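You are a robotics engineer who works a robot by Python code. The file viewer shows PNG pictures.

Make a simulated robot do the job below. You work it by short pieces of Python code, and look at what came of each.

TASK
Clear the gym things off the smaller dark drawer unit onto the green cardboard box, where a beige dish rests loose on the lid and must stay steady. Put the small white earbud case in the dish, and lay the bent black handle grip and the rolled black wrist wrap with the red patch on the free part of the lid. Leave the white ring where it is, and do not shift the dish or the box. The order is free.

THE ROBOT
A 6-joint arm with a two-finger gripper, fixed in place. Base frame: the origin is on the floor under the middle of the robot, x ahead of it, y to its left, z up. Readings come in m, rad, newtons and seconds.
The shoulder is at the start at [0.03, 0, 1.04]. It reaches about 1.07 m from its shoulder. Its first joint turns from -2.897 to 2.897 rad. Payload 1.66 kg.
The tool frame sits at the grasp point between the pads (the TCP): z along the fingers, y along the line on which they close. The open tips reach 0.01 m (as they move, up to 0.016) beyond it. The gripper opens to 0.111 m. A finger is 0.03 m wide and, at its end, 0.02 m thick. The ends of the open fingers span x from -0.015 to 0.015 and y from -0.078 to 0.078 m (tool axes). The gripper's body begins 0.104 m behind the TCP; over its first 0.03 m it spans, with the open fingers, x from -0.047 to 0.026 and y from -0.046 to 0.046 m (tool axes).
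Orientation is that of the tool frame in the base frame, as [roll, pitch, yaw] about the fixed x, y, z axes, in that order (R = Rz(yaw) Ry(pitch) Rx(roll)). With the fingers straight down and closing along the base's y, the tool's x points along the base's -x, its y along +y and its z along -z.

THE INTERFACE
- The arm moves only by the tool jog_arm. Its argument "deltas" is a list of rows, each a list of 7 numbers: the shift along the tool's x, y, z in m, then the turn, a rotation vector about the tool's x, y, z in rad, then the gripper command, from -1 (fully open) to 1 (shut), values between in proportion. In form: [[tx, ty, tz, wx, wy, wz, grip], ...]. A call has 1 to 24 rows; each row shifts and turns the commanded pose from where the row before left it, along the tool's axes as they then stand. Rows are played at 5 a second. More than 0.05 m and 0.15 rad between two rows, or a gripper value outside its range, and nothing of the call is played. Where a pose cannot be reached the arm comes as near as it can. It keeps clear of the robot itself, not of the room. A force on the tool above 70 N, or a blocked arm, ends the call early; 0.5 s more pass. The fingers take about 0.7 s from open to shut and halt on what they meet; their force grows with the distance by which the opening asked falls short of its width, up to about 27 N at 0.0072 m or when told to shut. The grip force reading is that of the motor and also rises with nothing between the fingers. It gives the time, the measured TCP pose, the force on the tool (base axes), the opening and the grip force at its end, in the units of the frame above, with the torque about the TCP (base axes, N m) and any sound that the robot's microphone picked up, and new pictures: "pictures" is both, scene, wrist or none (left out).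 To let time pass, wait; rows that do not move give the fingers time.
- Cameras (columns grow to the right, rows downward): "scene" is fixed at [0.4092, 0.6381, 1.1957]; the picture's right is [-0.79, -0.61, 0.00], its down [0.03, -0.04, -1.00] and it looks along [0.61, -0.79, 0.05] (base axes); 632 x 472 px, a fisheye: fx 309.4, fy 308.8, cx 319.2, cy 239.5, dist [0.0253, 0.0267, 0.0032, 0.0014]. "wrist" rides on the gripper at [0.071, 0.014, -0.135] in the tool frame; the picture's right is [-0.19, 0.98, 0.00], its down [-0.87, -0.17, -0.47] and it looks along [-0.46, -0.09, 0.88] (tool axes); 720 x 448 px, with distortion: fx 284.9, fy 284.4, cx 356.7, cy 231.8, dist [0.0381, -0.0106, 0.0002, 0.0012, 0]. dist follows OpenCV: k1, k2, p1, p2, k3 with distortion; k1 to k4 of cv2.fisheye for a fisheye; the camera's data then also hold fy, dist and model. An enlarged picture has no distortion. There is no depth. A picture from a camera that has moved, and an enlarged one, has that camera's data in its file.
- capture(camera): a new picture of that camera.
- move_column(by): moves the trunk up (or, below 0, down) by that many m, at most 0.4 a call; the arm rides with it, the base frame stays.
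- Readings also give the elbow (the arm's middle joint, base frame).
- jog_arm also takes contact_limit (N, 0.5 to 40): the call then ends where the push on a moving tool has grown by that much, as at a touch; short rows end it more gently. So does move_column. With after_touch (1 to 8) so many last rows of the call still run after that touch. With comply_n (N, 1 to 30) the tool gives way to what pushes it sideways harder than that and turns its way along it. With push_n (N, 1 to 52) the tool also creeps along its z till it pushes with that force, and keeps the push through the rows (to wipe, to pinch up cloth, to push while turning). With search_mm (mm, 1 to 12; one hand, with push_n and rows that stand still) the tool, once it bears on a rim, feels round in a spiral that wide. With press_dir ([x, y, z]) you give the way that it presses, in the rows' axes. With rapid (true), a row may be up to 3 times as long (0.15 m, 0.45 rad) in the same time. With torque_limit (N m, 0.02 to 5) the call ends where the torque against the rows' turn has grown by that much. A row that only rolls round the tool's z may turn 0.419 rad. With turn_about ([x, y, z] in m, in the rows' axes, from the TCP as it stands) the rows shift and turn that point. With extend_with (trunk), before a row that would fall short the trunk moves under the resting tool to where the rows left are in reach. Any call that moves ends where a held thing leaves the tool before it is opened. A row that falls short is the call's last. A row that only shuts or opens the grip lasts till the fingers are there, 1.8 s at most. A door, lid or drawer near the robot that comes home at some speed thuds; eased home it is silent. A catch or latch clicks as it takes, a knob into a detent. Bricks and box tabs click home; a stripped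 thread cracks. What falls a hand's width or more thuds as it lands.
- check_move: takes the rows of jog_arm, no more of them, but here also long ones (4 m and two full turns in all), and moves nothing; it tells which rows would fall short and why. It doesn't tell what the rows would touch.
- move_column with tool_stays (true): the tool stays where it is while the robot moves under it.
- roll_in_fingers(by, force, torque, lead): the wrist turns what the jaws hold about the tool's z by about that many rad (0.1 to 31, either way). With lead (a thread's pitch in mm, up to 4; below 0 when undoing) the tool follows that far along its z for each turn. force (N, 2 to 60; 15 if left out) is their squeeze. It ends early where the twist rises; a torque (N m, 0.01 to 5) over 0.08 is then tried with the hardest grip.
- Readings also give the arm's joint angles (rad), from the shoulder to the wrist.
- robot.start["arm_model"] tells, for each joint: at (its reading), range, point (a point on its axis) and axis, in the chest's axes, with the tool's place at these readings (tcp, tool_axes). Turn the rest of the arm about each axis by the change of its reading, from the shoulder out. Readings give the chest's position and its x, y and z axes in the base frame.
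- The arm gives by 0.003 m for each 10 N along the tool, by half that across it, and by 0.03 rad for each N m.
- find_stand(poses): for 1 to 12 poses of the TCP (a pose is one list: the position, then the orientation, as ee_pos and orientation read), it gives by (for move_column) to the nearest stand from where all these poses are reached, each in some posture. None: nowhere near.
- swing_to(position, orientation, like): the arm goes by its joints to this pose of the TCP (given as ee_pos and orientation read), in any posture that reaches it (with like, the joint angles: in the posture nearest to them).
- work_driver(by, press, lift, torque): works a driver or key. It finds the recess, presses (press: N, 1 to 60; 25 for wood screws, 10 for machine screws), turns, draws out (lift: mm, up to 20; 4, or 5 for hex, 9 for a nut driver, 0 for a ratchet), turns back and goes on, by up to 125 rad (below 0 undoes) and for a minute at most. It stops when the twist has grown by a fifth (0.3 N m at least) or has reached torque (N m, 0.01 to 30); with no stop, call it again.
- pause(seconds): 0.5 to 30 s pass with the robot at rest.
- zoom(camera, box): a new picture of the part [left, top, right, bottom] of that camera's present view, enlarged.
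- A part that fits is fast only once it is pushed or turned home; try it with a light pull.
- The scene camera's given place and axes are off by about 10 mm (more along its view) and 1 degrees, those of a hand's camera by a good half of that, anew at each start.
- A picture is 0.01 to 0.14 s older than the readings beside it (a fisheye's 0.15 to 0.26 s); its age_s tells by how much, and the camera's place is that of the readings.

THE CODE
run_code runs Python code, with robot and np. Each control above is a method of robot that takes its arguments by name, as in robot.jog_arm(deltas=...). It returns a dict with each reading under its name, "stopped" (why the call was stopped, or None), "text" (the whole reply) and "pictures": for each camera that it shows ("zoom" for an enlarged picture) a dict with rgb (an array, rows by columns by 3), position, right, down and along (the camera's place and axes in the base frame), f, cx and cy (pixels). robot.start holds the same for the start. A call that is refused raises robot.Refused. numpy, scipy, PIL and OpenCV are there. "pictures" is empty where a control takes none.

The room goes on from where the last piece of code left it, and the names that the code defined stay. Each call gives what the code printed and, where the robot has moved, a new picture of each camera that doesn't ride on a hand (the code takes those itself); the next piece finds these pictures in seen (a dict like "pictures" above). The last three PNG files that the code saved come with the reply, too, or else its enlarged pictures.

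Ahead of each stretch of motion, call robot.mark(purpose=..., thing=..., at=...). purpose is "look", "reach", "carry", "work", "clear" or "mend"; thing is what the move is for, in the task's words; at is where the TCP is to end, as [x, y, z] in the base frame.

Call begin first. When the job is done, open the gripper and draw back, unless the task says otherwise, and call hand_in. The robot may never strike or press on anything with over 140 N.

Request:
begin()

```text
The code runs in /workdir/runs/start0.
time_s: 0.0
ee_pos: [0.2874, 0.2217, 0.879]
orientation: [-3.141, 0.0, -3.14]
wrist_force: [0.5, -0.2, 0.0]
torque: [0.01, 0.0, 0.04]
opening: 0.1108
finger_force: 0.2
joint angles: [-0.71, 0.113, 0.0, 2.529, 0.0, 1.571, 0.71]
elbow: [0.0608, 0.0262, 1.4136]
trunk travel left (down, up): [-0.037, 0.553]
chest position: [0.0001, 0.0006, 1.04]
chest axes: [[1.0, 0.0, 0.0], [0.0, 1.0, 0.0], [0.0, 0.0, 1.0]]
at 0 s; pictures: scene
```

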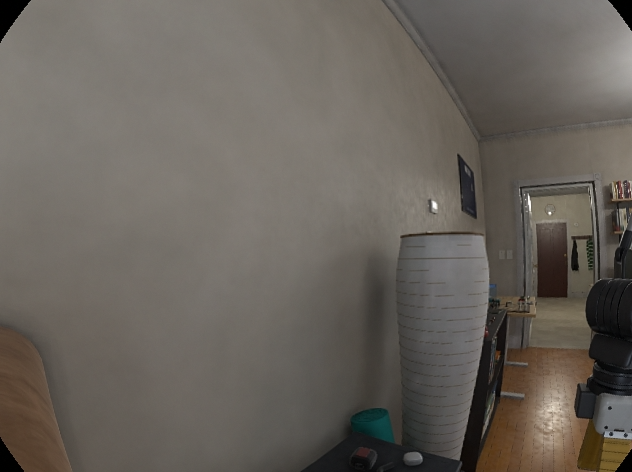

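```python
from PIL import Image
print({k:v for k,v in robot.start.items() if k not in('pictures','text')})
w=robot.capture(camera='wrist')
p=w['pictures']['wrist']
print({k:v for k,v in p.items() if k!='rgb'})
Image.fromarray(p['rgb']).save('w0.png')
z=robot.zoom(camera='scene',box=[290,372,470,472])
print({k:v for k,v in z['pictures']['zoom'].items() if k!='rgb'})
Image.fromarray(z['pictures']['zoom']['rgb']).save('z0.png')
```

```text
{'stopped': None, 'time_s': 0.0, 'ee_pos': [0.2874, 0.2217, 0.879], 'orientation': [-3.141, 0.0, -3.14], 'wrist_force': [0.5, -0.2, 0.0], 'torque': [0.01, 0.0, 0.04], 'opening': 0.1108, 'finger_force': 0.2, 'joint angles': [-0.71, 0.113, 0.0, 2.529, 0.0, 1.571, 0.71], 'elbow': [0.0608, 0.0262, 1.4136], 'trunk travel left (down, up)': [-0.037, 0.553], 'chest position': [0.0001, 0.0006, 1.04], 'chest axes': [[1.0, 0.0, 0.0], [0.0, 1.0, 0.0], [0.0, 0.0, 1.0]], 'arm_model': {'at': [-0.71052, 0.11275, 0.0, 2.52828, 0.0, 1.5708, 0.71035], 'range': [[-2.86234, 2.86234], [-0.90757, 1.46608], [0.0, 0.0], [0.48869, 2.9147], [-2.86234, 2.86234], [-2.00713, 2.00713], [-3.00197, 3.00197]], 'point': [[0.03, 0.0, -0.1675], [0.03, 0.0, 0.0], [0.0396, 0.0082, 0.1116], [0.0619, 0.0275, 0.372], [0.2127, 0.1572, 0.0894], [0.2885, 0.2224, 0.0894], [0.2885, 0.2224, 0.0244]], 'axis': [[0.0, 0.0, -1.0], [0.0, 0.0, 0.0], [0.0, 0.0, 0.0], [0.0, 0.0, 0.0], [0.7581, 0.6522, 0.0], [-0.6522, 0.7581, -0.0001], [0.0001, 0.0, -1.0]], 'slides': [False, False, False, False, False, False, False], 'tcp': [0.2885, 0.2224, -0.1605], 'tool_axes': [[-1.0, -0.0001, -0.0001], [0.0, 1.0, 0.0], [0.0001, 0.0, -1.0]]}}
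{'position': array([0.2177, 0.2367, 1.0145]), 'right': array([0.1892, 0.9819, 0.0015]), 'down': array([ 0.865 , -0.1674,  0.4732]), 'along': array([ 0.4649, -0.0882, -0.881 ]), 'f': 284.9, 'cx': 356.7, 'cy': 231.8, 'fy': 284.4, 'dist': array([ 0.0381, -0.0106,  0.0002,  0.0012,  0.    ]), 'model': 'radial', 'age_s': 0.044}
{'position': array([0.4092, 0.6381, 1.1957]), 'right': array([-0.7888, -0.6147,  0.    ]), 'down': array([ 0.0329, -0.0422, -0.9986]), 'along': array([ 0.6138, -0.7876,  0.0535]), 'f': 839.5, 'cx': 95.5, 'cy': -289.7, 'age_s': 0.188}
at 0 s; pictures: w0.png, z0.png
```

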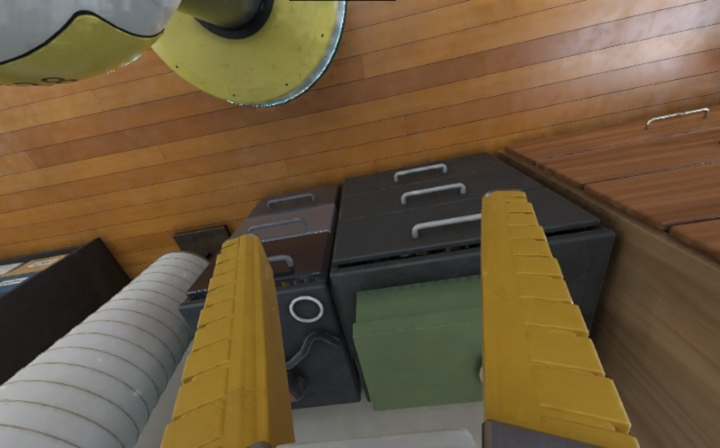

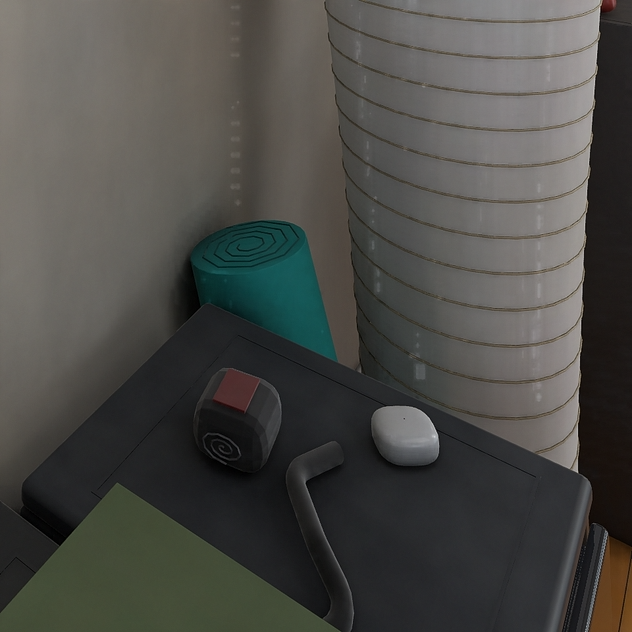

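```python
def Z(cam,box,name):
    z=robot.zoom(camera=cam,box=box)['pictures']['zoom']
    print(name,{k:v for k,v in z.items() if k!='rgb'}, z['rgb'].shape)
    Image.fromarray(z['rgb']).save(name+'.png')
    return z
z0=z['pictures']['zoom']; w0=p
z1=Z('scene',[150,462,450,472],'z1')
z2=Z('wrist',[240,230,500,448],'z2')
```

```text
z1 {'position': array([0.4092, 0.6381, 1.1957]), 'right': array([-0.7888, -0.6147,  0.    ]), 'down': array([ 0.0329, -0.0422, -0.9986]), 'along': array([ 0.6138, -0.7876,  0.0535]), 'f': 495.5, 'cx': 363.1, 'cy': -145.9, 'age_s': 0.188} (632, 632, 3)
z2 {'position': array([0.2177, 0.2367, 1.0145]), 'right': array([0.1892, 0.9819, 0.0015]), 'down': array([ 0.865 , -0.1674,  0.4732]), 'along': array([ 0.4649, -0.0882, -0.881 ]), 'f': 597.9, 'cx': 333.0, 'cy': 3.7, 'age_s': 0.044} (450, 720, 3)
at 0 s; pictures: z1.png, z2.png
```

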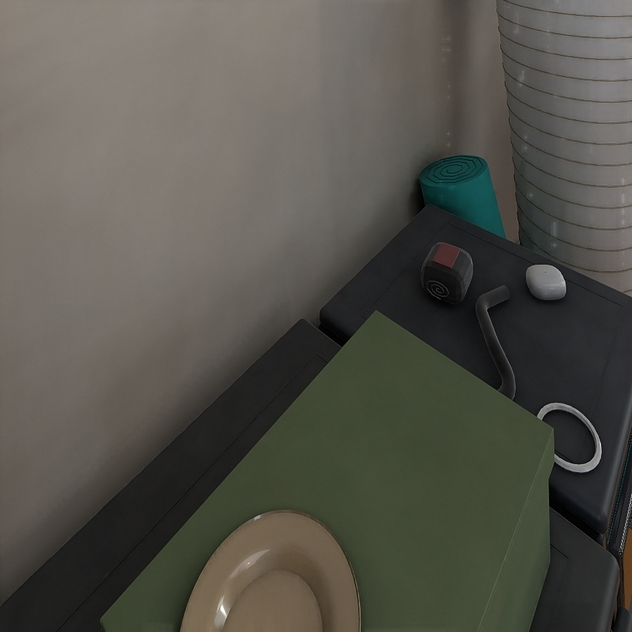

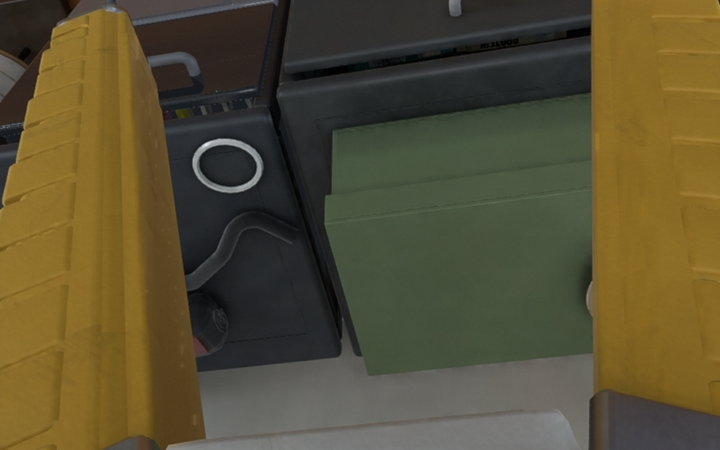

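```python
import cv2
from scipy.spatial.transform import Rotation as Rot
def ray(p,uv):
    u,v=uv
    if 'dist' in p and p.get('dist') is not None:
        K=np.array([[p['f'],0,p['cx']],[0,p.get('fy',p['f']),p['cy']],[0,0,1]])
        pt=np.array([[[u,v]]],float)
        if p['model']=='radial': x,y=cv2.undistortPoints(pt,K,np.array(p['dist']))[0,0]
        else: x,y=cv2.fisheye.undistortPoints(pt,K,np.array(p['dist']))[0,0]
    else: x,y=(u-p['cx'])/p['f'],(v-p['cy'])/p['f']
    d=x*np.array(p['right'])+y*np.array(p['down'])+np.array(p['along'])
    return np.array(p['position']),d/np.linalg.norm(d)
def tri(*obs):
    A=np.zeros((3,3));b=np.zeros(3);rs=[ray(p,uv) for p,uv in obs]
    for o,d in rs:
        M=np.eye(3)-np.outer(d,d);A+=M;b+=M@o
    X=np.linalg.solve(A,b)
    return X.round(4),[round(float(np.linalg.norm(np.cross(X-o,d))),4) for o,d in rs]
def onz(p,uv,z):
    o,d=ray(p,uv);return (o+d*(z-o[2])/d[2]).round(4)
def proj(p,X):
    d=np.array(X)-p['position'];c=np.array([d@p['right'],d@p['down'],d@p['along']])
    if 'dist' in p and p['model']=='radial':
        K=np.array([[p['f'],0,p['cx']],[0,p.get('fy',p['f']),p['cy']],[0,0,1]])
        return cv2.projectPoints(c[None],np.zeros(3),np.zeros(3),K,np.array(p['dist']))[0][0,0]
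    return np.array([p['cx']+p['f']*c[0]/c[2],p['cy']+p['f']*c[1]/c[2]])
for n,a,b in [('box far',(378,310),(367,375)),('box near',(553,428),(325,222)),('ring',(568,437),(228,165)),('unit corner',(320,313),(340,355)),('spiral',(438,290),(219,318)),('bend',(508,382),(243,221))]:
    print(n,tri((z1,a),(z2,b)))
z3=Z('scene',[60,468,500,472],'z3')
z4=Z('scene',[340,440,430,472],'z4')
```

```text
box far (array([0.7585, 0.1624, 0.7043]), [0.0033, 0.0033])
box near (array([0.563 , 0.1633, 0.7036]), [0.003, 0.003])
ring (array([0.5781, 0.0702, 0.6093]), [0.0025, 0.0025])
unit corner (array([0.8926, 0.1141, 0.6006]), [0.0034, 0.0034])
spiral (array([0.7679, 0.0089, 0.6249]), [0.0041, 0.0041])
bend (array([0.644 , 0.0663, 0.6182]), [0.0055, 0.0055])
z3 {'position': array([0.4092, 0.6381, 1.1957]), 'right': array([-0.7888, -0.6147,  0.    ]), 'down': array([ 0.0329, -0.0422, -0.9986]), 'along': array([ 0.6138, -0.7876,  0.0535]), 'f': 299.9, 'cx': 393.2, 'cy': 5.6, 'age_s': 0.188} (632, 632, 3)
z4 {'position': array([0.4092, 0.6381, 1.1957]), 'right': array([-0.7888, -0.6147,  0.    ]), 'down': array([ 0.0329, -0.0422, -0.9986]), 'along': array([ 0.6138, -0.7876,  0.0535]), 'f': 1690.1, 'cx': -130.8, 'cy': -1115.5, 'age_s': 0.188} (632, 632, 3)
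at 0 s; pictures: z3.png, z4.png
```

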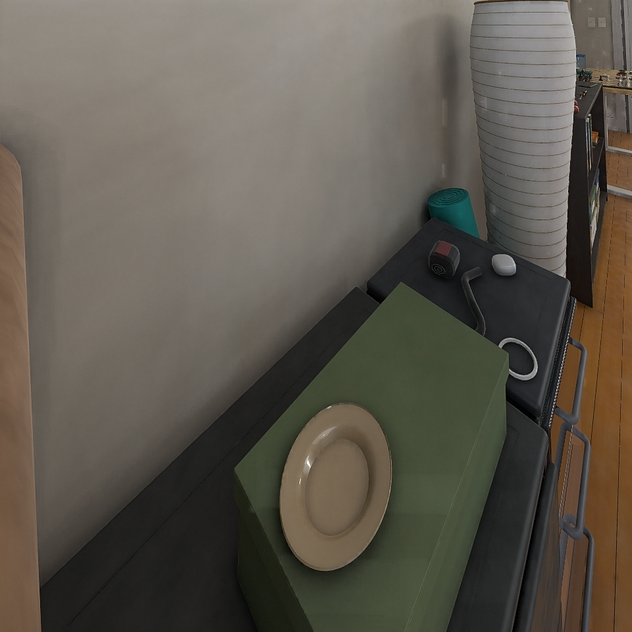

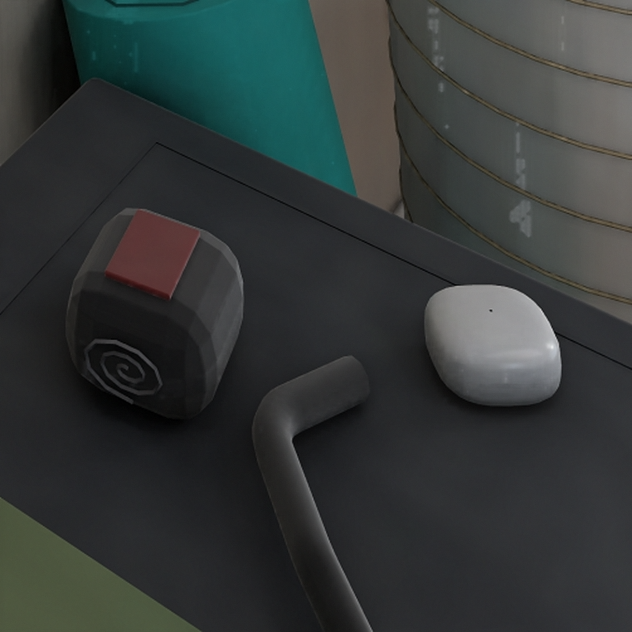

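```python
def topmap(p,z,xr,yr,name,s=1500):
    xs=np.arange(xr[1],xr[0],-1/s);ys=np.arange(yr[1],yr[0],-1/s)
    Y,X=np.meshgrid(ys,xs);P=np.stack([X,Y,np.full_like(X,z)],-1)-p['position']
    c=np.stack([P@p['right'],P@p['down'],P@p['along']],-1)
    x=c[...,0]/c[...,2];y=c[...,1]/c[...,2]
    if 'dist' in p:
        k1,k2,p1,p2,k3=p['dist'];r2=x*x+y*y;g=1+k1*r2+k2*r2*r2
        x,y=x*g+2*p1*x*y+p2*(r2+2*x*x),y*g+p1*(r2+2*y*y)+2*p2*x*y
    u=p['cx']+p['f']*x;v=p['cy']+p.get('fy',p['f'])*y
    im=cv2.remap(p['rgb'],u.astype('f4'),v.astype('f4'),cv2.INTER_CUBIC)
    im=(255*(im/255.)**0.7).astype('u1');ov=im.copy()
    for gx in np.arange(np.ceil(xr[0]/.05)*.05,xr[1],.05):
        r=int((xr[1]-gx)*s);cv2.line(ov,(0,r),(im.shape[1],r),(255,255,0),1);cv2.putText(im,'%.2f'%gx,(2,r-2),0,.4,(255,255,0));cv2.putText(ov,'%.2f'%gx,(2,r-2),0,.4,(255,255,0))
    for gy in np.arange(np.ceil(yr[0]/.05)*.05,yr[1],.05):
        c_=int((yr[1]-gy)*s);cv2.line(ov,(c_,0),(c_,im.shape[0]),(255,255,0),1);cv2.putText(im,'%.2f'%gy,(c_+2,12),0,.4,(255,255,0));cv2.putText(ov,'%.2f'%gy,(c_+2,12),0,.4,(255,255,0))
    im=cv2.addWeighted(im,.75,ov,.25,0)
    Image.fromarray(im).save(name+'.png')
topmap(z3,0.704,(.5,.85),(.1,.55),'m1')
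topmap(z1,0.618,(.48,.92),(-.2,.2),'m2')
print('case',onz(z4,(492,345),.618),'wrap',onz(z4,(155,312),.632))
print([onz(z3,a,.704) for a in [(235,468),(402,282),(508,353)]])
print([onz(z3,a,.722) for a in [(345,403),(326,571),(280,500),(392,465)]])
print([onz(z0,a,.605) for a in [(205,303),(592,478),(22,490)]])
```

```text
case [ 0.6601 -0.1117  0.618 ] wrap [ 0.7718 -0.0235  0.632 ]
[array([0.7667, 0.4633, 0.704 ]), array([0.7614, 0.1591, 0.704 ]), array([0.5652, 0.1604, 0.704 ])]
[array([0.7017, 0.3603, 0.722 ]), array([0.63  , 0.4492, 0.722 ]), array([0.6964, 0.4522, 0.722 ]), array([0.6233, 0.3654, 0.722 ])]
[array([ 0.8935, -0.1757,  0.605 ]), array([ 0.5311, -0.1794,  0.605 ]), array([0.8914, 0.1157, 0.605 ])]
at 0 s; pictures: m1.png, m2.png
```

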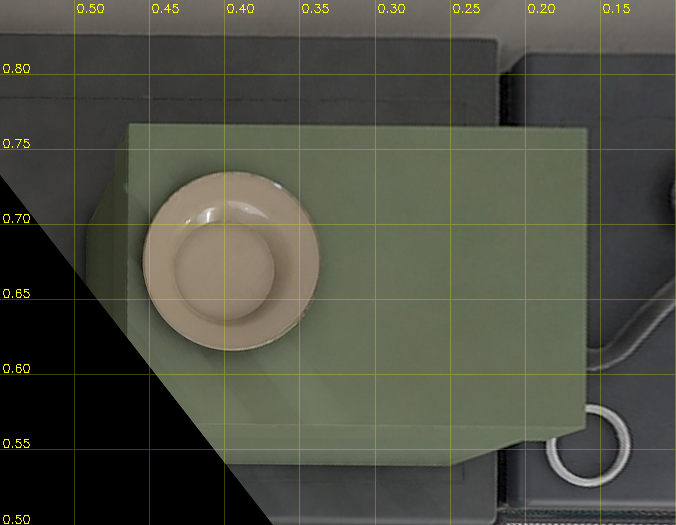

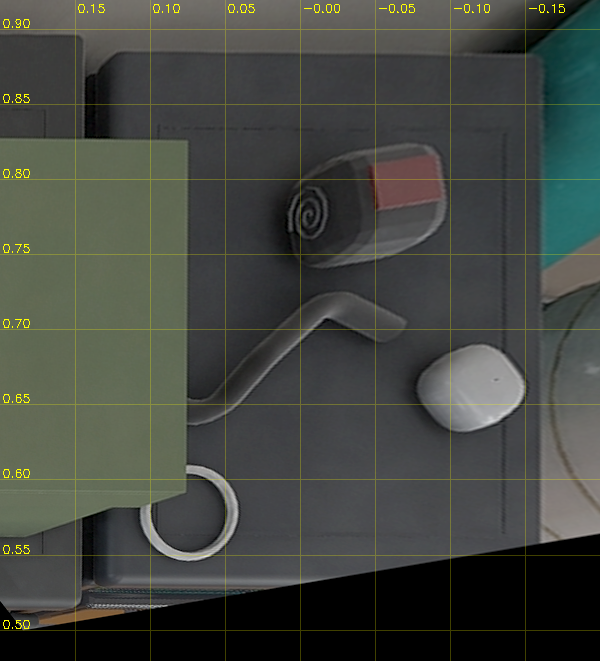

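```python
s0=robot.capture(camera='scene')['pictures']['scene']
for uv in [(397,290),(490,290),(402,400),(471,400)]:
    o,d=ray(s0,uv);print(uv,np.degrees(np.arctan2(d[1],d[0])),d)
for uv in [(0,385),(100,310),(160,257),(140,440),(180,360),(205,262)]:
    o,d=ray(w0,uv);print(uv,np.degrees(np.arctan2(d[1],d[0])),d,onz(w0,uv,0.05))
R0=np.array([[-1,0,0],[0,1,0],[0,0,-1.]])
def Rd(yaw): return Rot.from_euler('z',yaw,degrees=True).as_matrix()@R0
def eul(R): return Rot.from_matrix(R).as_euler('xyz').tolist()
print(robot.find_stand(poses=[[.66,-.11,.615]+eul(Rd(-70)),[.77,-.02,.63]+eul(Rd(-80)),[.68,.03,.612]+eul(Rd(-50)),[.668,.40,.72]+eul(Rd(-30)),[.72,.28,.80]+eul(Rd(-60))])['text'])
```

```text
(397, 290) -66.46507268229647 [ 0.39691288 -0.91131752 -0.10936431]
(490, 290) -83.4014429610608 [ 0.11424167 -0.98757973 -0.10786624]
(402, 400) -68.24142069672608 [ 0.332848   -0.83392727 -0.44020169]
(471, 400) -81.40309186303655 [ 0.13512748 -0.89381501 -0.42759244]
(0, 385) -63.380998152651856 [ 0.41381511 -0.82568561 -0.38340621] [ 1.2587 -1.8404  0.05  ]
(100, 310) -62.0379520153145 [ 0.3899795  -0.73461825 -0.55520449] [ 0.8952 -1.0395  0.05  ]
(160, 257) -61.93941115456698 [ 0.33915562 -0.63623495 -0.69294917] [ 0.6898 -0.6489  0.05  ]
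(140, 440) -44.846937675987505 [ 0.65586948 -0.65237457 -0.37979289] [ 1.8833 -1.42    0.05  ]
(180, 360) -46.118180279691224 [ 0.58491218 -0.60819983 -0.53662902] [ 1.269  -0.8564  0.05  ]
(205, 262) -53.8586618057931 [ 0.40146655 -0.54971452 -0.73255618] [ 0.7463 -0.4871  0.05  ]
by: 0.0
at 0 s; pictures: scene
```

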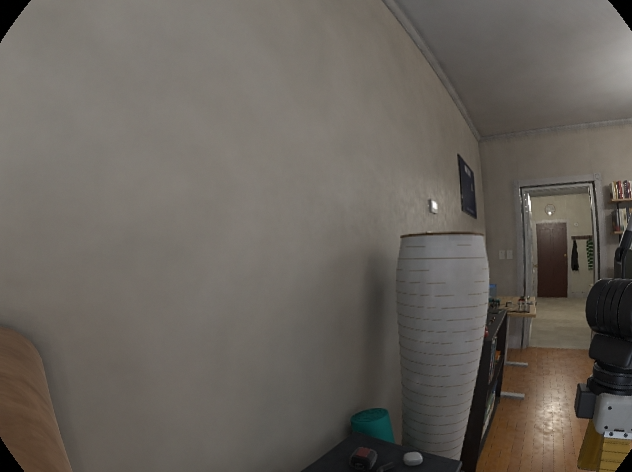

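```python
from scipy.spatial.transform import Slerp
from scipy.interpolate import splprep,splev
S={'p':np.array(robot.start['ee_pos']),'R':Rot.from_euler('xyz',robot.start['orientation']).as_matrix(),'g':-1.}
def G(op): return float(np.clip(1-2*op/0.111,-1,1))
def upd(r):
    S['p']=np.array(r['ee_pos']);S['R']=Rot.from_euler('xyz',r['orientation']).as_matrix()
    print({k:r[k] for k in r if k in('stopped','time_s','ee_pos','orientation','wrist_force','torque','opening','finger_force','joint angles') or 'sound' in k})
def plan(pts,R=None,g=None,step=.042,rad=.05,rspan=(0,1)):
    P=[S['p']]+[np.array(q,float) for q in pts];R=S['R'] if R is None else R
    D=[P[0]]
    for i in range(1,len(P)-1):
        a,b,c=P[i-1],P[i],P[i+1];la=np.linalg.norm(b-a);lc=np.linalg.norm(c-b)
        A=b+(a-b)/la*min(rad,la*.5);C=b+(c-b)/lc*min(rad,lc*.5)
        D+=[(1-t)**2*A+2*t*(1-t)*b+t*t*C for t in np.linspace(0,1,20)]
    D=np.array(D+[P[-1]]);s=np.r_[0,np.cumsum(np.linalg.norm(np.diff(D,axis=0),axis=1))];L=s[-1]
    ang=Rot.from_matrix(S['R'].T@R).magnitude()
    sl=Slerp([0,1],Rot.from_matrix([S['R'],R]))
    for n in range(2,60):
        v=np.minimum(1,np.minimum(np.arange(1,n+1),np.arange(n,0,-1))/3.);v/=v.sum()
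        if v.max()*L<=step and v.max()*ang/(rspan[1]-rspan[0])<=.135:break
    u=np.cumsum(v);rows=[];p0,R_=S['p'],S['R'];g1=S['g'] if g is None else g
    for t in u:
        t=min(t,1.);p1=np.array([np.interp(t*L,s,D[:,k]) for k in range(3)]);R1=sl(np.clip((t-rspan[0])/(rspan[1]-rspan[0]),0,1)).as_matrix()
        rows.append(list(R_.T@(p1-p0))+list(Rot.from_matrix(R_.T@R1).as_rotvec())+[g1]);p0,R_=p1,R1
    return [[float(x) for x in r] for r in rows]
def go(pts,R=None,g=None,step=.042,rad=.05,rspan=(0,1),**kw):
    rows=plan(pts,R,g,step,rad,rspan);assert len(rows)<=24,len(rows)
    r=robot.jog_arm(deltas=rows,**kw);S['g']=rows[-1][6];upd(r);return r
def grip(g,n=1,**kw):
    r=robot.jog_arm(deltas=[[0,0,0,0,0,0,g]]*n,**kw);S['g']=g;upd(r);return r
def W(name):
    p=robot.capture(camera='wrist')['pictures']['wrist'];Image.fromarray(p['rgb']).save(name+'.png');return p
T=[.675,.025,.74]
print(robot.check_move(deltas=plan([[.58,.07,.82],T],Rd(-45)))['text'])
robot.mark(purpose='reach',thing='bent black handle grip',at=[.678,.025,.615])
r=go([[.58,.07,.82],T],Rd(-45))
w1=W('w1')
```

```text
every row is in reach
{'stopped': None, 'time_s': 3.2, 'ee_pos': [0.6765, 0.0242, 0.7398], 'orientation': [-3.139, -0.007, 2.353], 'wrist_force': [0.5, -0.7, -0.2], 'torque': [0.01, 0.02, -0.03], 'opening': 0.1108, 'finger_force': 0.0, 'joint angles': [-0.037, 0.995, 0.0, 2.396, 0.003, 1.578, 0.824]}
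at 3 s; pictures: scene, w1.png
```

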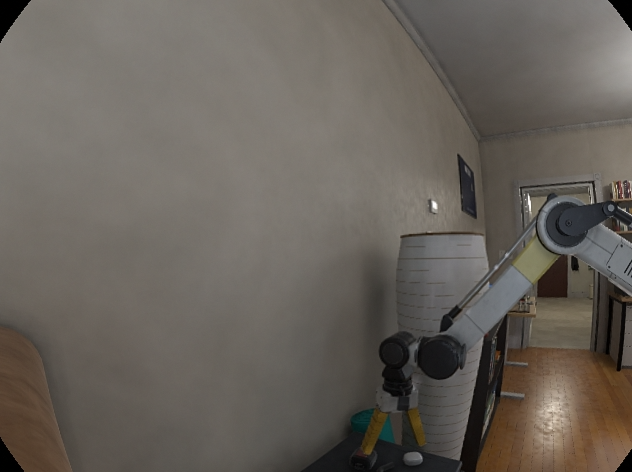

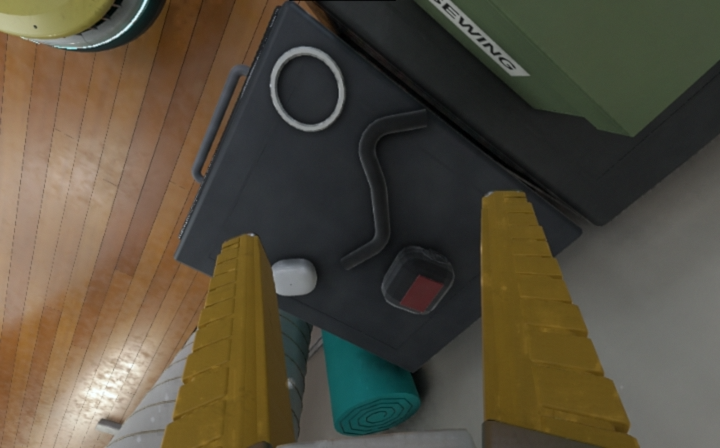

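```python
a1=Z('wrist',[260,90,500,290],'a1')
a2=Z('wrist',[265,215,465,335],'a2')
topmap(w1,0.612,(.5,.9),(-.2,.2),'m3',s=2000)
```

```text
a1 {'position': array([0.6369, 0.085 , 0.876 ]), 'right': array([ 0.8303,  0.5573, -0.0047]), 'down': array([ 0.4952, -0.7338,  0.4651]), 'along': array([ 0.2558, -0.3884, -0.8853]), 'f': 644.3, 'cx': 308.6, 'cy': 318.3, 'age_s': 0.038} (450, 720, 3)
a2 {'position': array([0.6369, 0.085 , 0.876 ]), 'right': array([ 0.8303,  0.5573, -0.0047]), 'down': array([ 0.4952, -0.7338,  0.4651]), 'along': array([ 0.2558, -0.3884, -0.8853]), 'f': 1030.4, 'cx': 330.7, 'cy': 69.4, 'age_s': 0.038} (450, 720, 3)
at 3 s; pictures: a1.png, a2.png, m3.png
```

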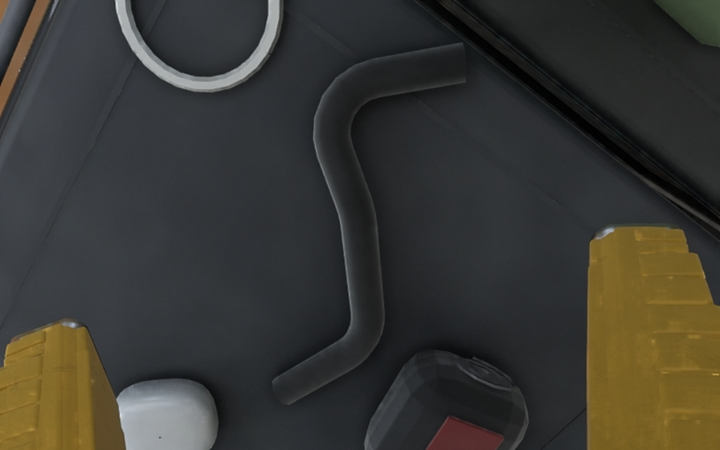

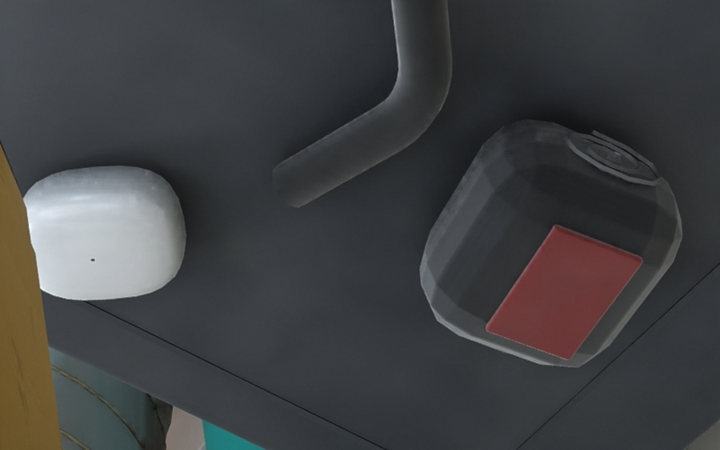

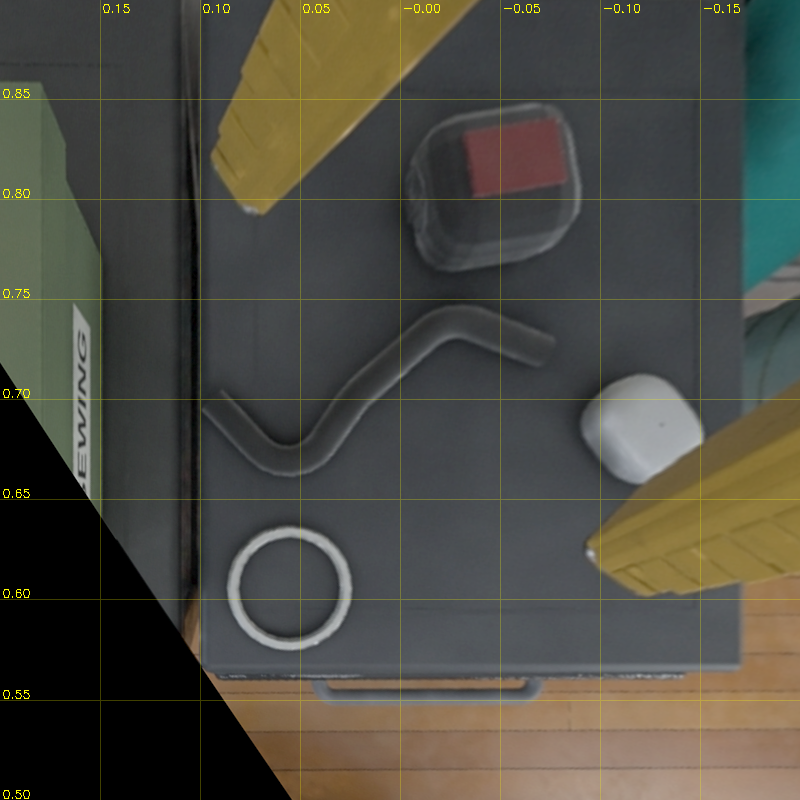

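```python
P1=(S['p'].copy(),S['R'].copy());P0=(np.array(robot.start['ee_pos']),Rot.from_euler('xyz',robot.start['orientation']).as_matrix())
for t in [(0,0,0),(.015,.0555,.01),(-.015,.0555,.01),(.015,.078,.01),(.015,-.0555,.01),(-.015,-.0555,.01),(.015,-.078,.01)]:
    print(t,proj(w1,S['p']+S['R']@t).round(1))
b1=Z('scene',[345,400,435,472],'b1')
for t in [(0,0,0),(0,.066,.01),(0,-.066,.01)]:
    print(t,proj(b1,S['p']+S['R']@t).round(1))
a3=Z('wrist',[160,120,660,400],'a3')
a4=Z('wrist',[200,160,540,300],'a4')
```

```text
(0, 0, 0) [356.  233.4]
(0.015, 0.0555, 0.01) [454.  182.4]
(-0.015, 0.0555, 0.01) [455.6 231.6]
(0.015, 0.078, 0.01) [498.5 174.3]
(0.015, -0.0555, 0.01) [254.4 218.4]
(-0.015, -0.0555, 0.01) [271.9 261.9]
(0.015, -0.078, 0.01) [216.5 225.2]
b1 {'position': array([0.4092, 0.6381, 1.1957]), 'right': array([-0.7888, -0.6147,  0.    ]), 'down': array([ 0.0329, -0.0422, -0.9986]), 'along': array([ 0.6138, -0.7876,  0.0535]), 'f': 1641.0, 'cx': -147.6, 'cy': -931.3, 'age_s': 0.182} (632, 632, 3)
(0, 0, 0) [290.9 358.9]
(0, 0.066, 0.01) [122.1 402.7]
(0, -0.066, 0.01) [456.4 370.6]
a3 {'position': array([0.6369, 0.085 , 0.876 ]), 'right': array([ 0.8303,  0.5573, -0.0047]), 'down': array([ 0.4952, -0.7338,  0.4651]), 'along': array([ 0.2558, -0.3884, -0.8853]), 'f': 420.4, 'cx': 286.4, 'cy': 184.3, 'age_s': 0.038} (450, 720, 3)
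a4 {'position': array([0.6369, 0.085 , 0.876 ]), 'right': array([ 0.8303,  0.5573, -0.0047]), 'down': array([ 0.4952, -0.7338,  0.4651]), 'along': array([ 0.2558, -0.3884, -0.8853]), 'f': 610.7, 'cx': 333.1, 'cy': 228.8, 'age_s': 0.038} (450, 720, 3)
at 3 s; pictures: b1.png, a3.png, a4.png
```

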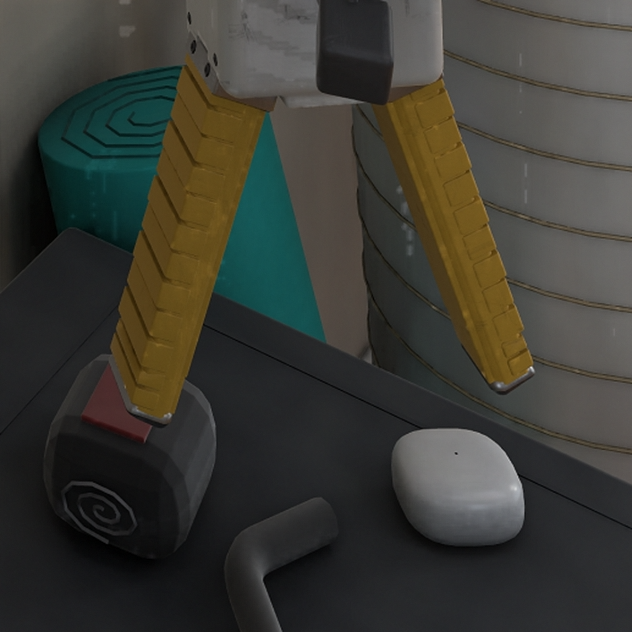

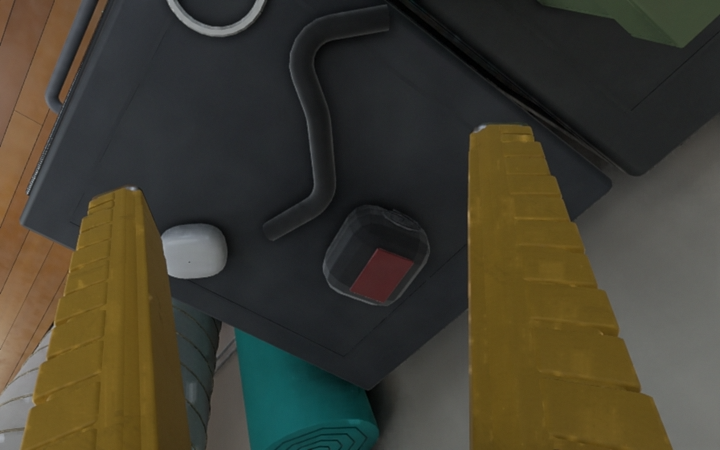

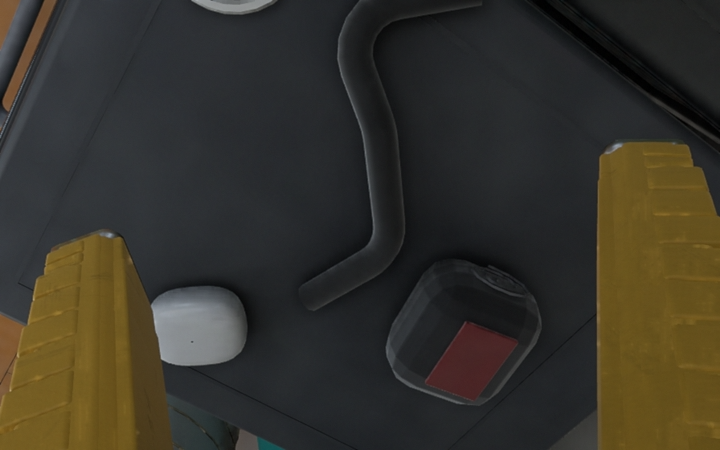

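```python
from scipy.optimize import least_squares
for q in (w0,z2): q['tool']=P0
for q in (w1,a1,a2,a3,a4): q['tool']=P1
def corr(p,c=None):
    c=CAL if c is None else c;q=dict(p)
    if 'tool' in p:
        R=p['tool'][1];dt=R@c[0:3];dR=Rot.from_rotvec(R@c[3:6]).as_matrix()
    else: dt=c[6:9];dR=Rot.from_rotvec(c[9:12]).as_matrix()
    q['position']=p['position']+dt
    for k in('right','down','along'):q[k]=dR@p[k]
    return q
OBS={'boxfar':[(z1,(378,310)),(z2,(367,375)),(a3,(683,48))],
'boxnear':[(z1,(553,428)),(z2,(325,222))],
'ring':[(z1,(568,437)),(z2,(228,166)),(w1,(307.5,89))],
'led':[(b1,(456,453)),(a2,(92,260))],
'p1':[(z4,(105,273)),(a2,(643,259))],'p2':[(z4,(171,294)),(a2,(555,226))],'p3':[(z4,(199,230)),(a2,(486,330))],'p4':[(z4,(137,209)),(a2,(571,360))],
'line1':[(z4,(157,143)),(a3,(345,356))],
'ucorner':[(z4,(93,77)),(a3,(368,391))],
'gripend':[(z2,(295,236)),(a1,(465,63))],
'gripend2':[(b1,(331,520)),(a2,(285,187))],
'spiral':[(z4,(124,369)),(z2,(219,318)),(a2,(616,157))],
}
FING=[(a4,P1,(614,148),1,0),(a4,P1,(105,234),-1,0),(a4,P1,(686,144),1,1),(a4,P1,(50,251),-1,1),(b1,P1,(168,419),1,0),(b1,P1,(133,415),1,1),(b1,P1,(502,390),-1,0),(b1,P1,(534,372),-1,1)]
EXTRA=[]
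def BA():
    names=list(OBS)
    x0=np.r_[np.zeros(12),[.01,.06,.01,.01,.076,.004],np.concatenate([tri(*OBS[n])[0] for n in names])]
    def res(x,show=False):
        c=x[:12];f=x[12:18].reshape(2,3);X=dict(zip(names,x[18:].reshape(-1,3)))
        r=list(c/np.r_[[.005]*3,[.008]*3,[.011]*3,[.014]*3])
        r+=list(((f-x0[12:18].reshape(2,3))/np.array([.004,.002,.002])).ravel())
        for n in names:
            for p,uv in OBS[n]:
                e=(proj(corr(p,c),X[n])-uv);r+=list(e/max(1.2,p['f']*.002))
                if show:print(n,e.round(1),end='; ')
        for p,P,uv,sg,k in FING:
            e=proj(corr(p,c),P[0]+P[1]@(f[k]*[1,sg,1]))-uv;r+=list(e/3)
            if show:print('f',e.round(1),end='; ')
        r.append((X['boxfar'][2]-X['boxnear'][2])/.001);r.append((X['line1'][2]-X['ring'][2]+.003)/.0015);r.append((X['gripend'][2]-X['gripend2'][2])/.003)
        for fn in EXTRA:r.append(fn(X))
        return np.array(r)
    s=least_squares(res,x0,x_scale=.01);res(s.x,True);sd=np.sqrt(np.diag(np.linalg.inv(s.jac.T@s.jac)))
    print('\ncost',s.cost,s.x[:18].round(4),sd[:12].round(4))
    X=dict(zip(names,s.x[18:].reshape(-1,3)))
    for i,n in enumerate(names):print(n,X[n].round(4),sd[18+3*i:21+3*i].round(4))
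    return s.x[:12],X
CAL,X=BA()
topmap(corr(w1),X['gripend'][2],(.5,.9),(-.2,.2),'m3',s=2000)
```

```text
boxfar [-0.9 -0.3]; boxfar [-0.  -0.1]; boxfar [-0.3 -0.2]; boxnear [0.4 1. ]; boxnear [-0.4  1.5]; ring [ 0.2 -0.8]; ring [ 0.4 -0.9]; ring [0.3 0. ]; led [ 1.4 -0.3]; led [ 0.4 -0. ]; p1 [1. 1.]; p1 [0.3 0.3]; p2 [2.3 1.6]; p2 [0.6 0.5]; p3 [2.2 1.7]; p3 [0.6 0.6]; p4 [0.6 0.6]; p4 [0.1 0.2]; line1 [ 0.  -0.8]; line1 [-0.  -0.2]; ucorner [-0.3 -0.7]; ucorner [-0.1 -0.2]; gripend [-1.5 -0.5]; gripend [ 0.6 -0.3]; gripend2 [-2.8 -1. ]; gripend2 [-0.8 -0.5]; spiral [-1.4  0.7]; spiral [0.6 0.5]; spiral [-1.   0.2]; f [ 0.3 -1.8]; f [1.6 1.1]; f [-2.2 -2. ]; f [-0.2  1.1]; f [0.9 1.3]; f [-0.8 -3.6]; f [-2.4 -1.2]; f [0.1 1.5]; 
cost 16.09130016868316 [ 0.0048 -0.004   0.0056  0.0125 -0.0092  0.0055  0.0043  0.0117  0.0022
 -0.0008 -0.0015  0.0042  0.0118  0.0647  0.0088  0.0119  0.0786  0.0044] [0.002  0.0008 0.0018 0.0042 0.0028 0.0032 0.0046 0.004  0.0048 0.0044
 0.0044 0.0044]
boxfar [0.7865 0.1486 0.6841] [0.002  0.0018 0.0019]
boxnear [0.579  0.1504 0.6838] [0.002  0.0015 0.002 ]
ring [0.5958 0.051  0.5842] [0.0015 0.0015 0.0022]
led [ 0.6805 -0.1362  0.608 ] [0.0015 0.0043 0.0046]
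p1 [ 0.8139 -0.0284  0.625 ] [0.0028 0.0024 0.0035]
p2 [ 0.7828 -0.0323  0.6279] [0.0025 0.0024 0.0036]
p3 [ 0.7922 -0.0767  0.6255] [0.003  0.0034 0.0044]
p4 [ 0.8223 -0.0718  0.6249] [0.0034 0.0033 0.0043]
line1 [ 0.8697 -0.1767  0.5811] [0.0023 0.003  0.0026]
ucorner [ 0.9321 -0.2156  0.5716] [0.0075 0.0085 0.0079]
gripend [0.6991 0.091  0.5873] [0.0016 0.0015 0.0026]
gripend2 [ 0.7234 -0.0903  0.5867] [0.0015 0.0025 0.0032]
spiral [ 0.7978 -0.0144  0.601 ] [0.0022 0.0019 0.0029]
at 3 s; pictures: m3.png
```

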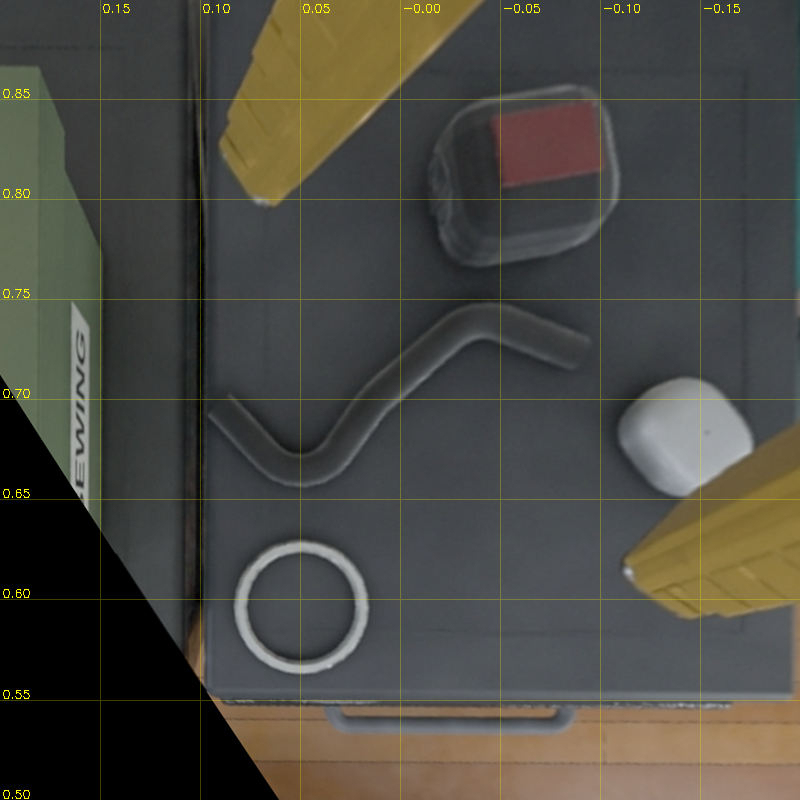

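```python
topmap(corr(z1),.588,(.5,.9),(-.2,.2),'m2',s=2000)
robot.mark(purpose='reach',thing='bent black handle grip',at=[.706,.003,.598])
r=go([[.706,.003,.68],[.706,.003,.635]],Rd(-45),g=G(.05))
def WT(name):
    p=W(name);p['tool']=(S['p'].copy(),S['R'].copy());return p
def ZT(box,name):
    p=robot.zoom(camera='wrist',box=box)['pictures']['zoom'];Image.fromarray(p['rgb']).save(name+'.png');p['tool']=(S['p'].copy(),S['R'].copy());return p
w2=WT('w2')
topmap(corr(w2),.588,(.5,.9),(-.2,.2),'m4',s=2000)
```

```text
{'stopped': None, 'time_s': 4.7, 'ee_pos': [0.704, 0.0026, 0.6362], 'orientation': [3.139, 0.005, 2.355], 'wrist_force': [0.2, 0.2, -0.2], 'torque': [-0.03, 0.0, -0.01], 'opening': 0.0503, 'finger_force': 2.1, 'joint angles': [-0.007, 1.257, 0.0, 2.463, -0.003, 1.564, 0.792]}
at 5 s; pictures: scene, m2.png, w2.png, m4.png
```

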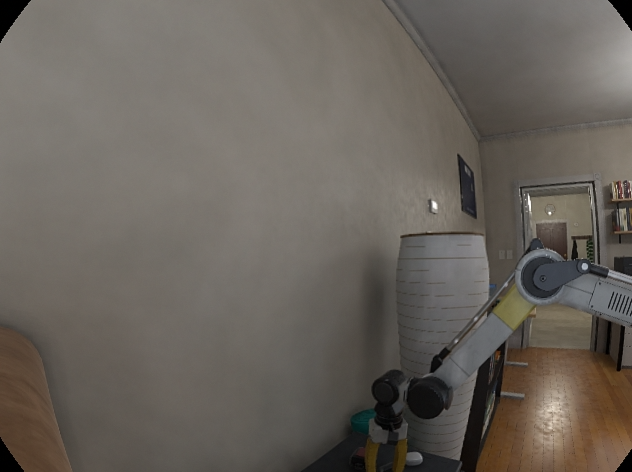

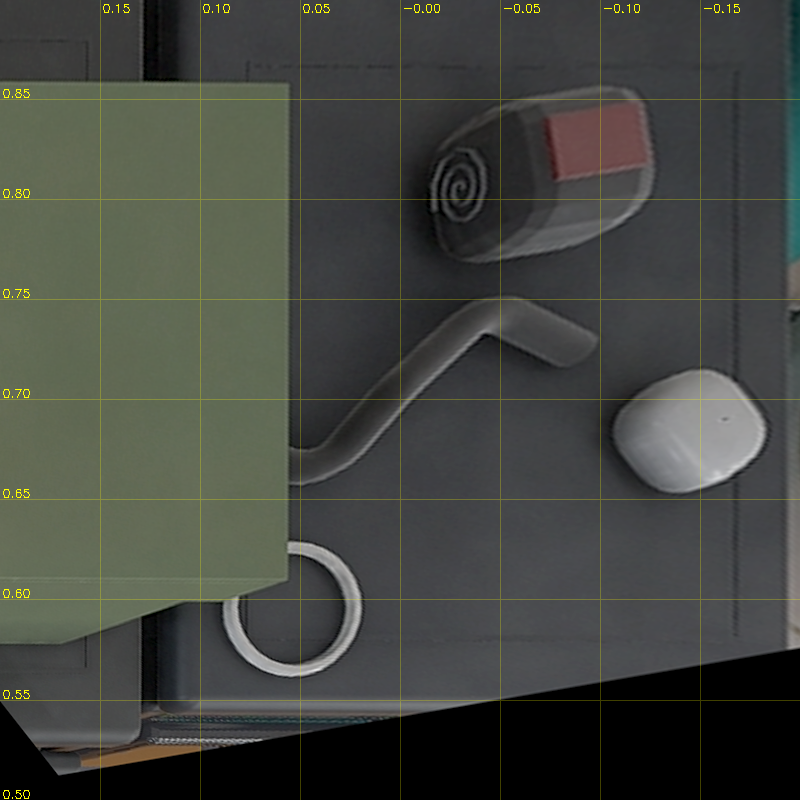

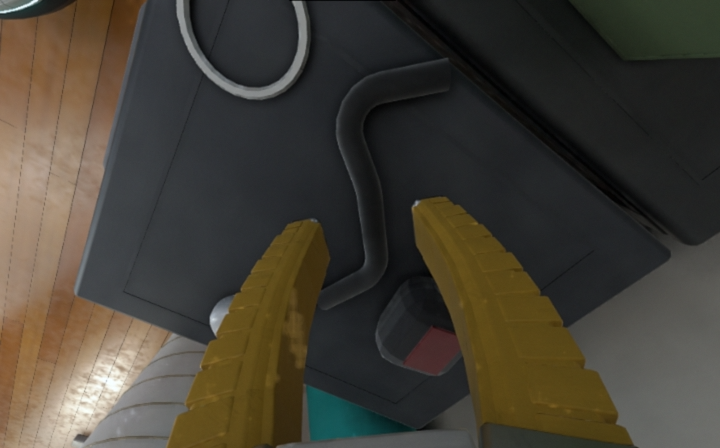

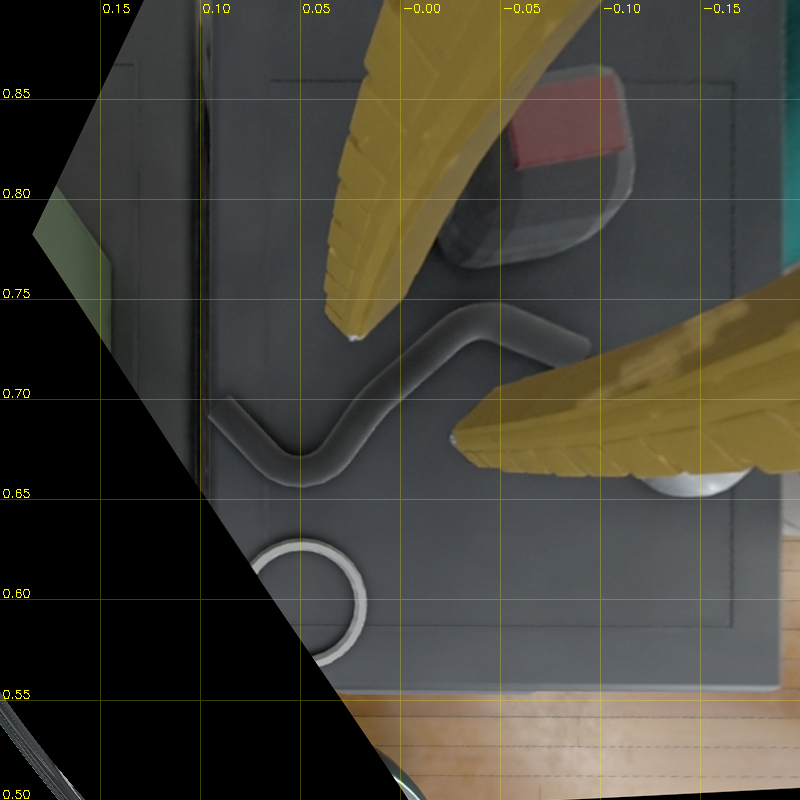

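```python
b2=Z('scene',[345,468,440,472],'b2')
a5=ZT([300,40,470,320],'a5')
topmap(corr(z0),.588,(.64,.78),(-.11,.11),'t1',s=4000)
topmap(corr(a5),.588,(.64,.78),(-.11,.11),'t2',s=4000)
A=np.array(Image.open('t1.png'));B=np.array(Image.open('t2.png'))
Image.fromarray(np.clip(np.vstack([A,B])*1.8,0,255).astype('u1')).save('t3.png')
import os;os.remove('t1.png');os.remove('t2.png')
```

```text
b2 {'position': array([0.4092, 0.6381, 1.1957]), 'right': array([-0.7888, -0.6147,  0.    ]), 'down': array([ 0.0329, -0.0422, -0.9986]), 'along': array([ 0.6138, -0.7876,  0.0535]), 'f': 1594.8, 'cx': -159.8, 'cy': -1154.8, 'age_s': 0.181} (632, 632, 3)
at 5 s; pictures: b2.png, a5.png, t3.png
```

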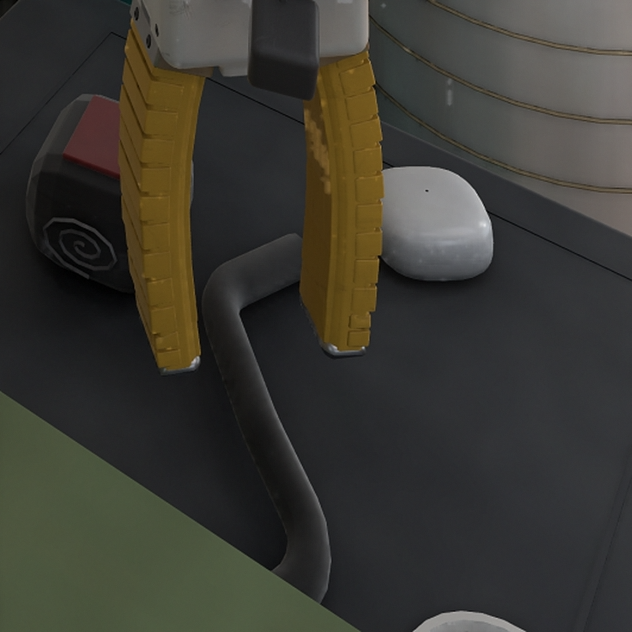

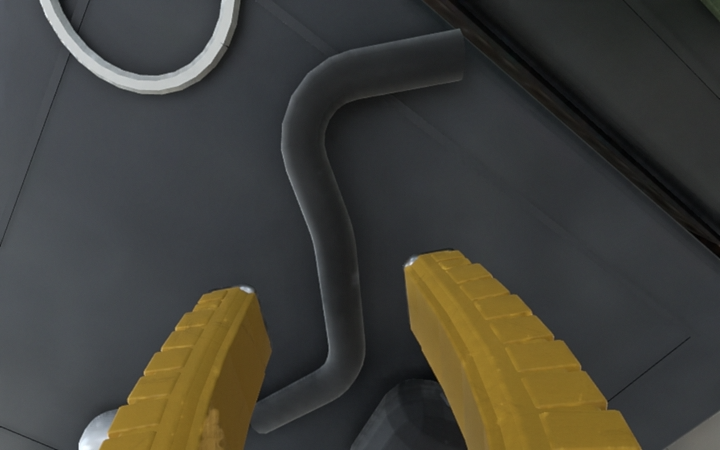

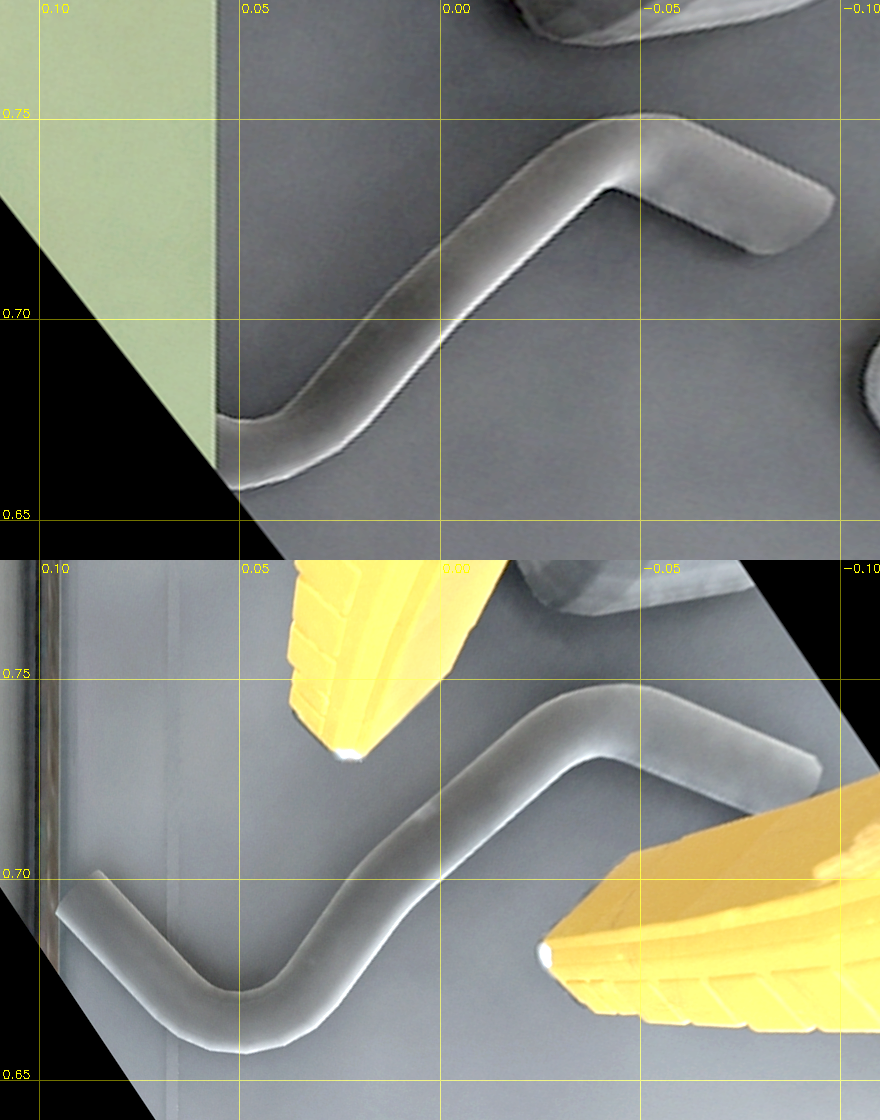

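```python
r=go([[.7055,.004,.599]],Rd(-45),step=.015,contact_limit=6)
r=grip(1.)
PG=S['p'].copy()
w3=WT('w3')
topmap(corr(z3),0.684,(.53,.83),(.1,.52),'m1',s=2000)
```

```text
{'stopped': None, 'time_s': 6.6, 'ee_pos': [0.7078, 0.0047, 0.5988], 'orientation': [3.139, 0.005, 2.355], 'wrist_force': [-0.2, -0.6, 0.9], 'torque': [0.01, 0.01, 0.0], 'opening': 0.0503, 'finger_force': 1.2, 'joint angles': [-0.009, 1.349, 0.0, 2.484, -0.003, 1.564, 0.794]}
{'stopped': None, 'time_s': 7.6, 'ee_pos': [0.7077, 0.0047, 0.5987], 'orientation': [3.138, 0.004, 2.355], 'wrist_force': [0.0, -0.9, -0.2], 'torque': [0.0, 0.01, 0.01], 'opening': 0.0015, 'finger_force': 22.3, 'joint angles': [-0.007, 1.351, 0.0, 2.482, 0.0, 1.566, 0.792]}
at 8 s; pictures: scene, w3.png, m1.png
```

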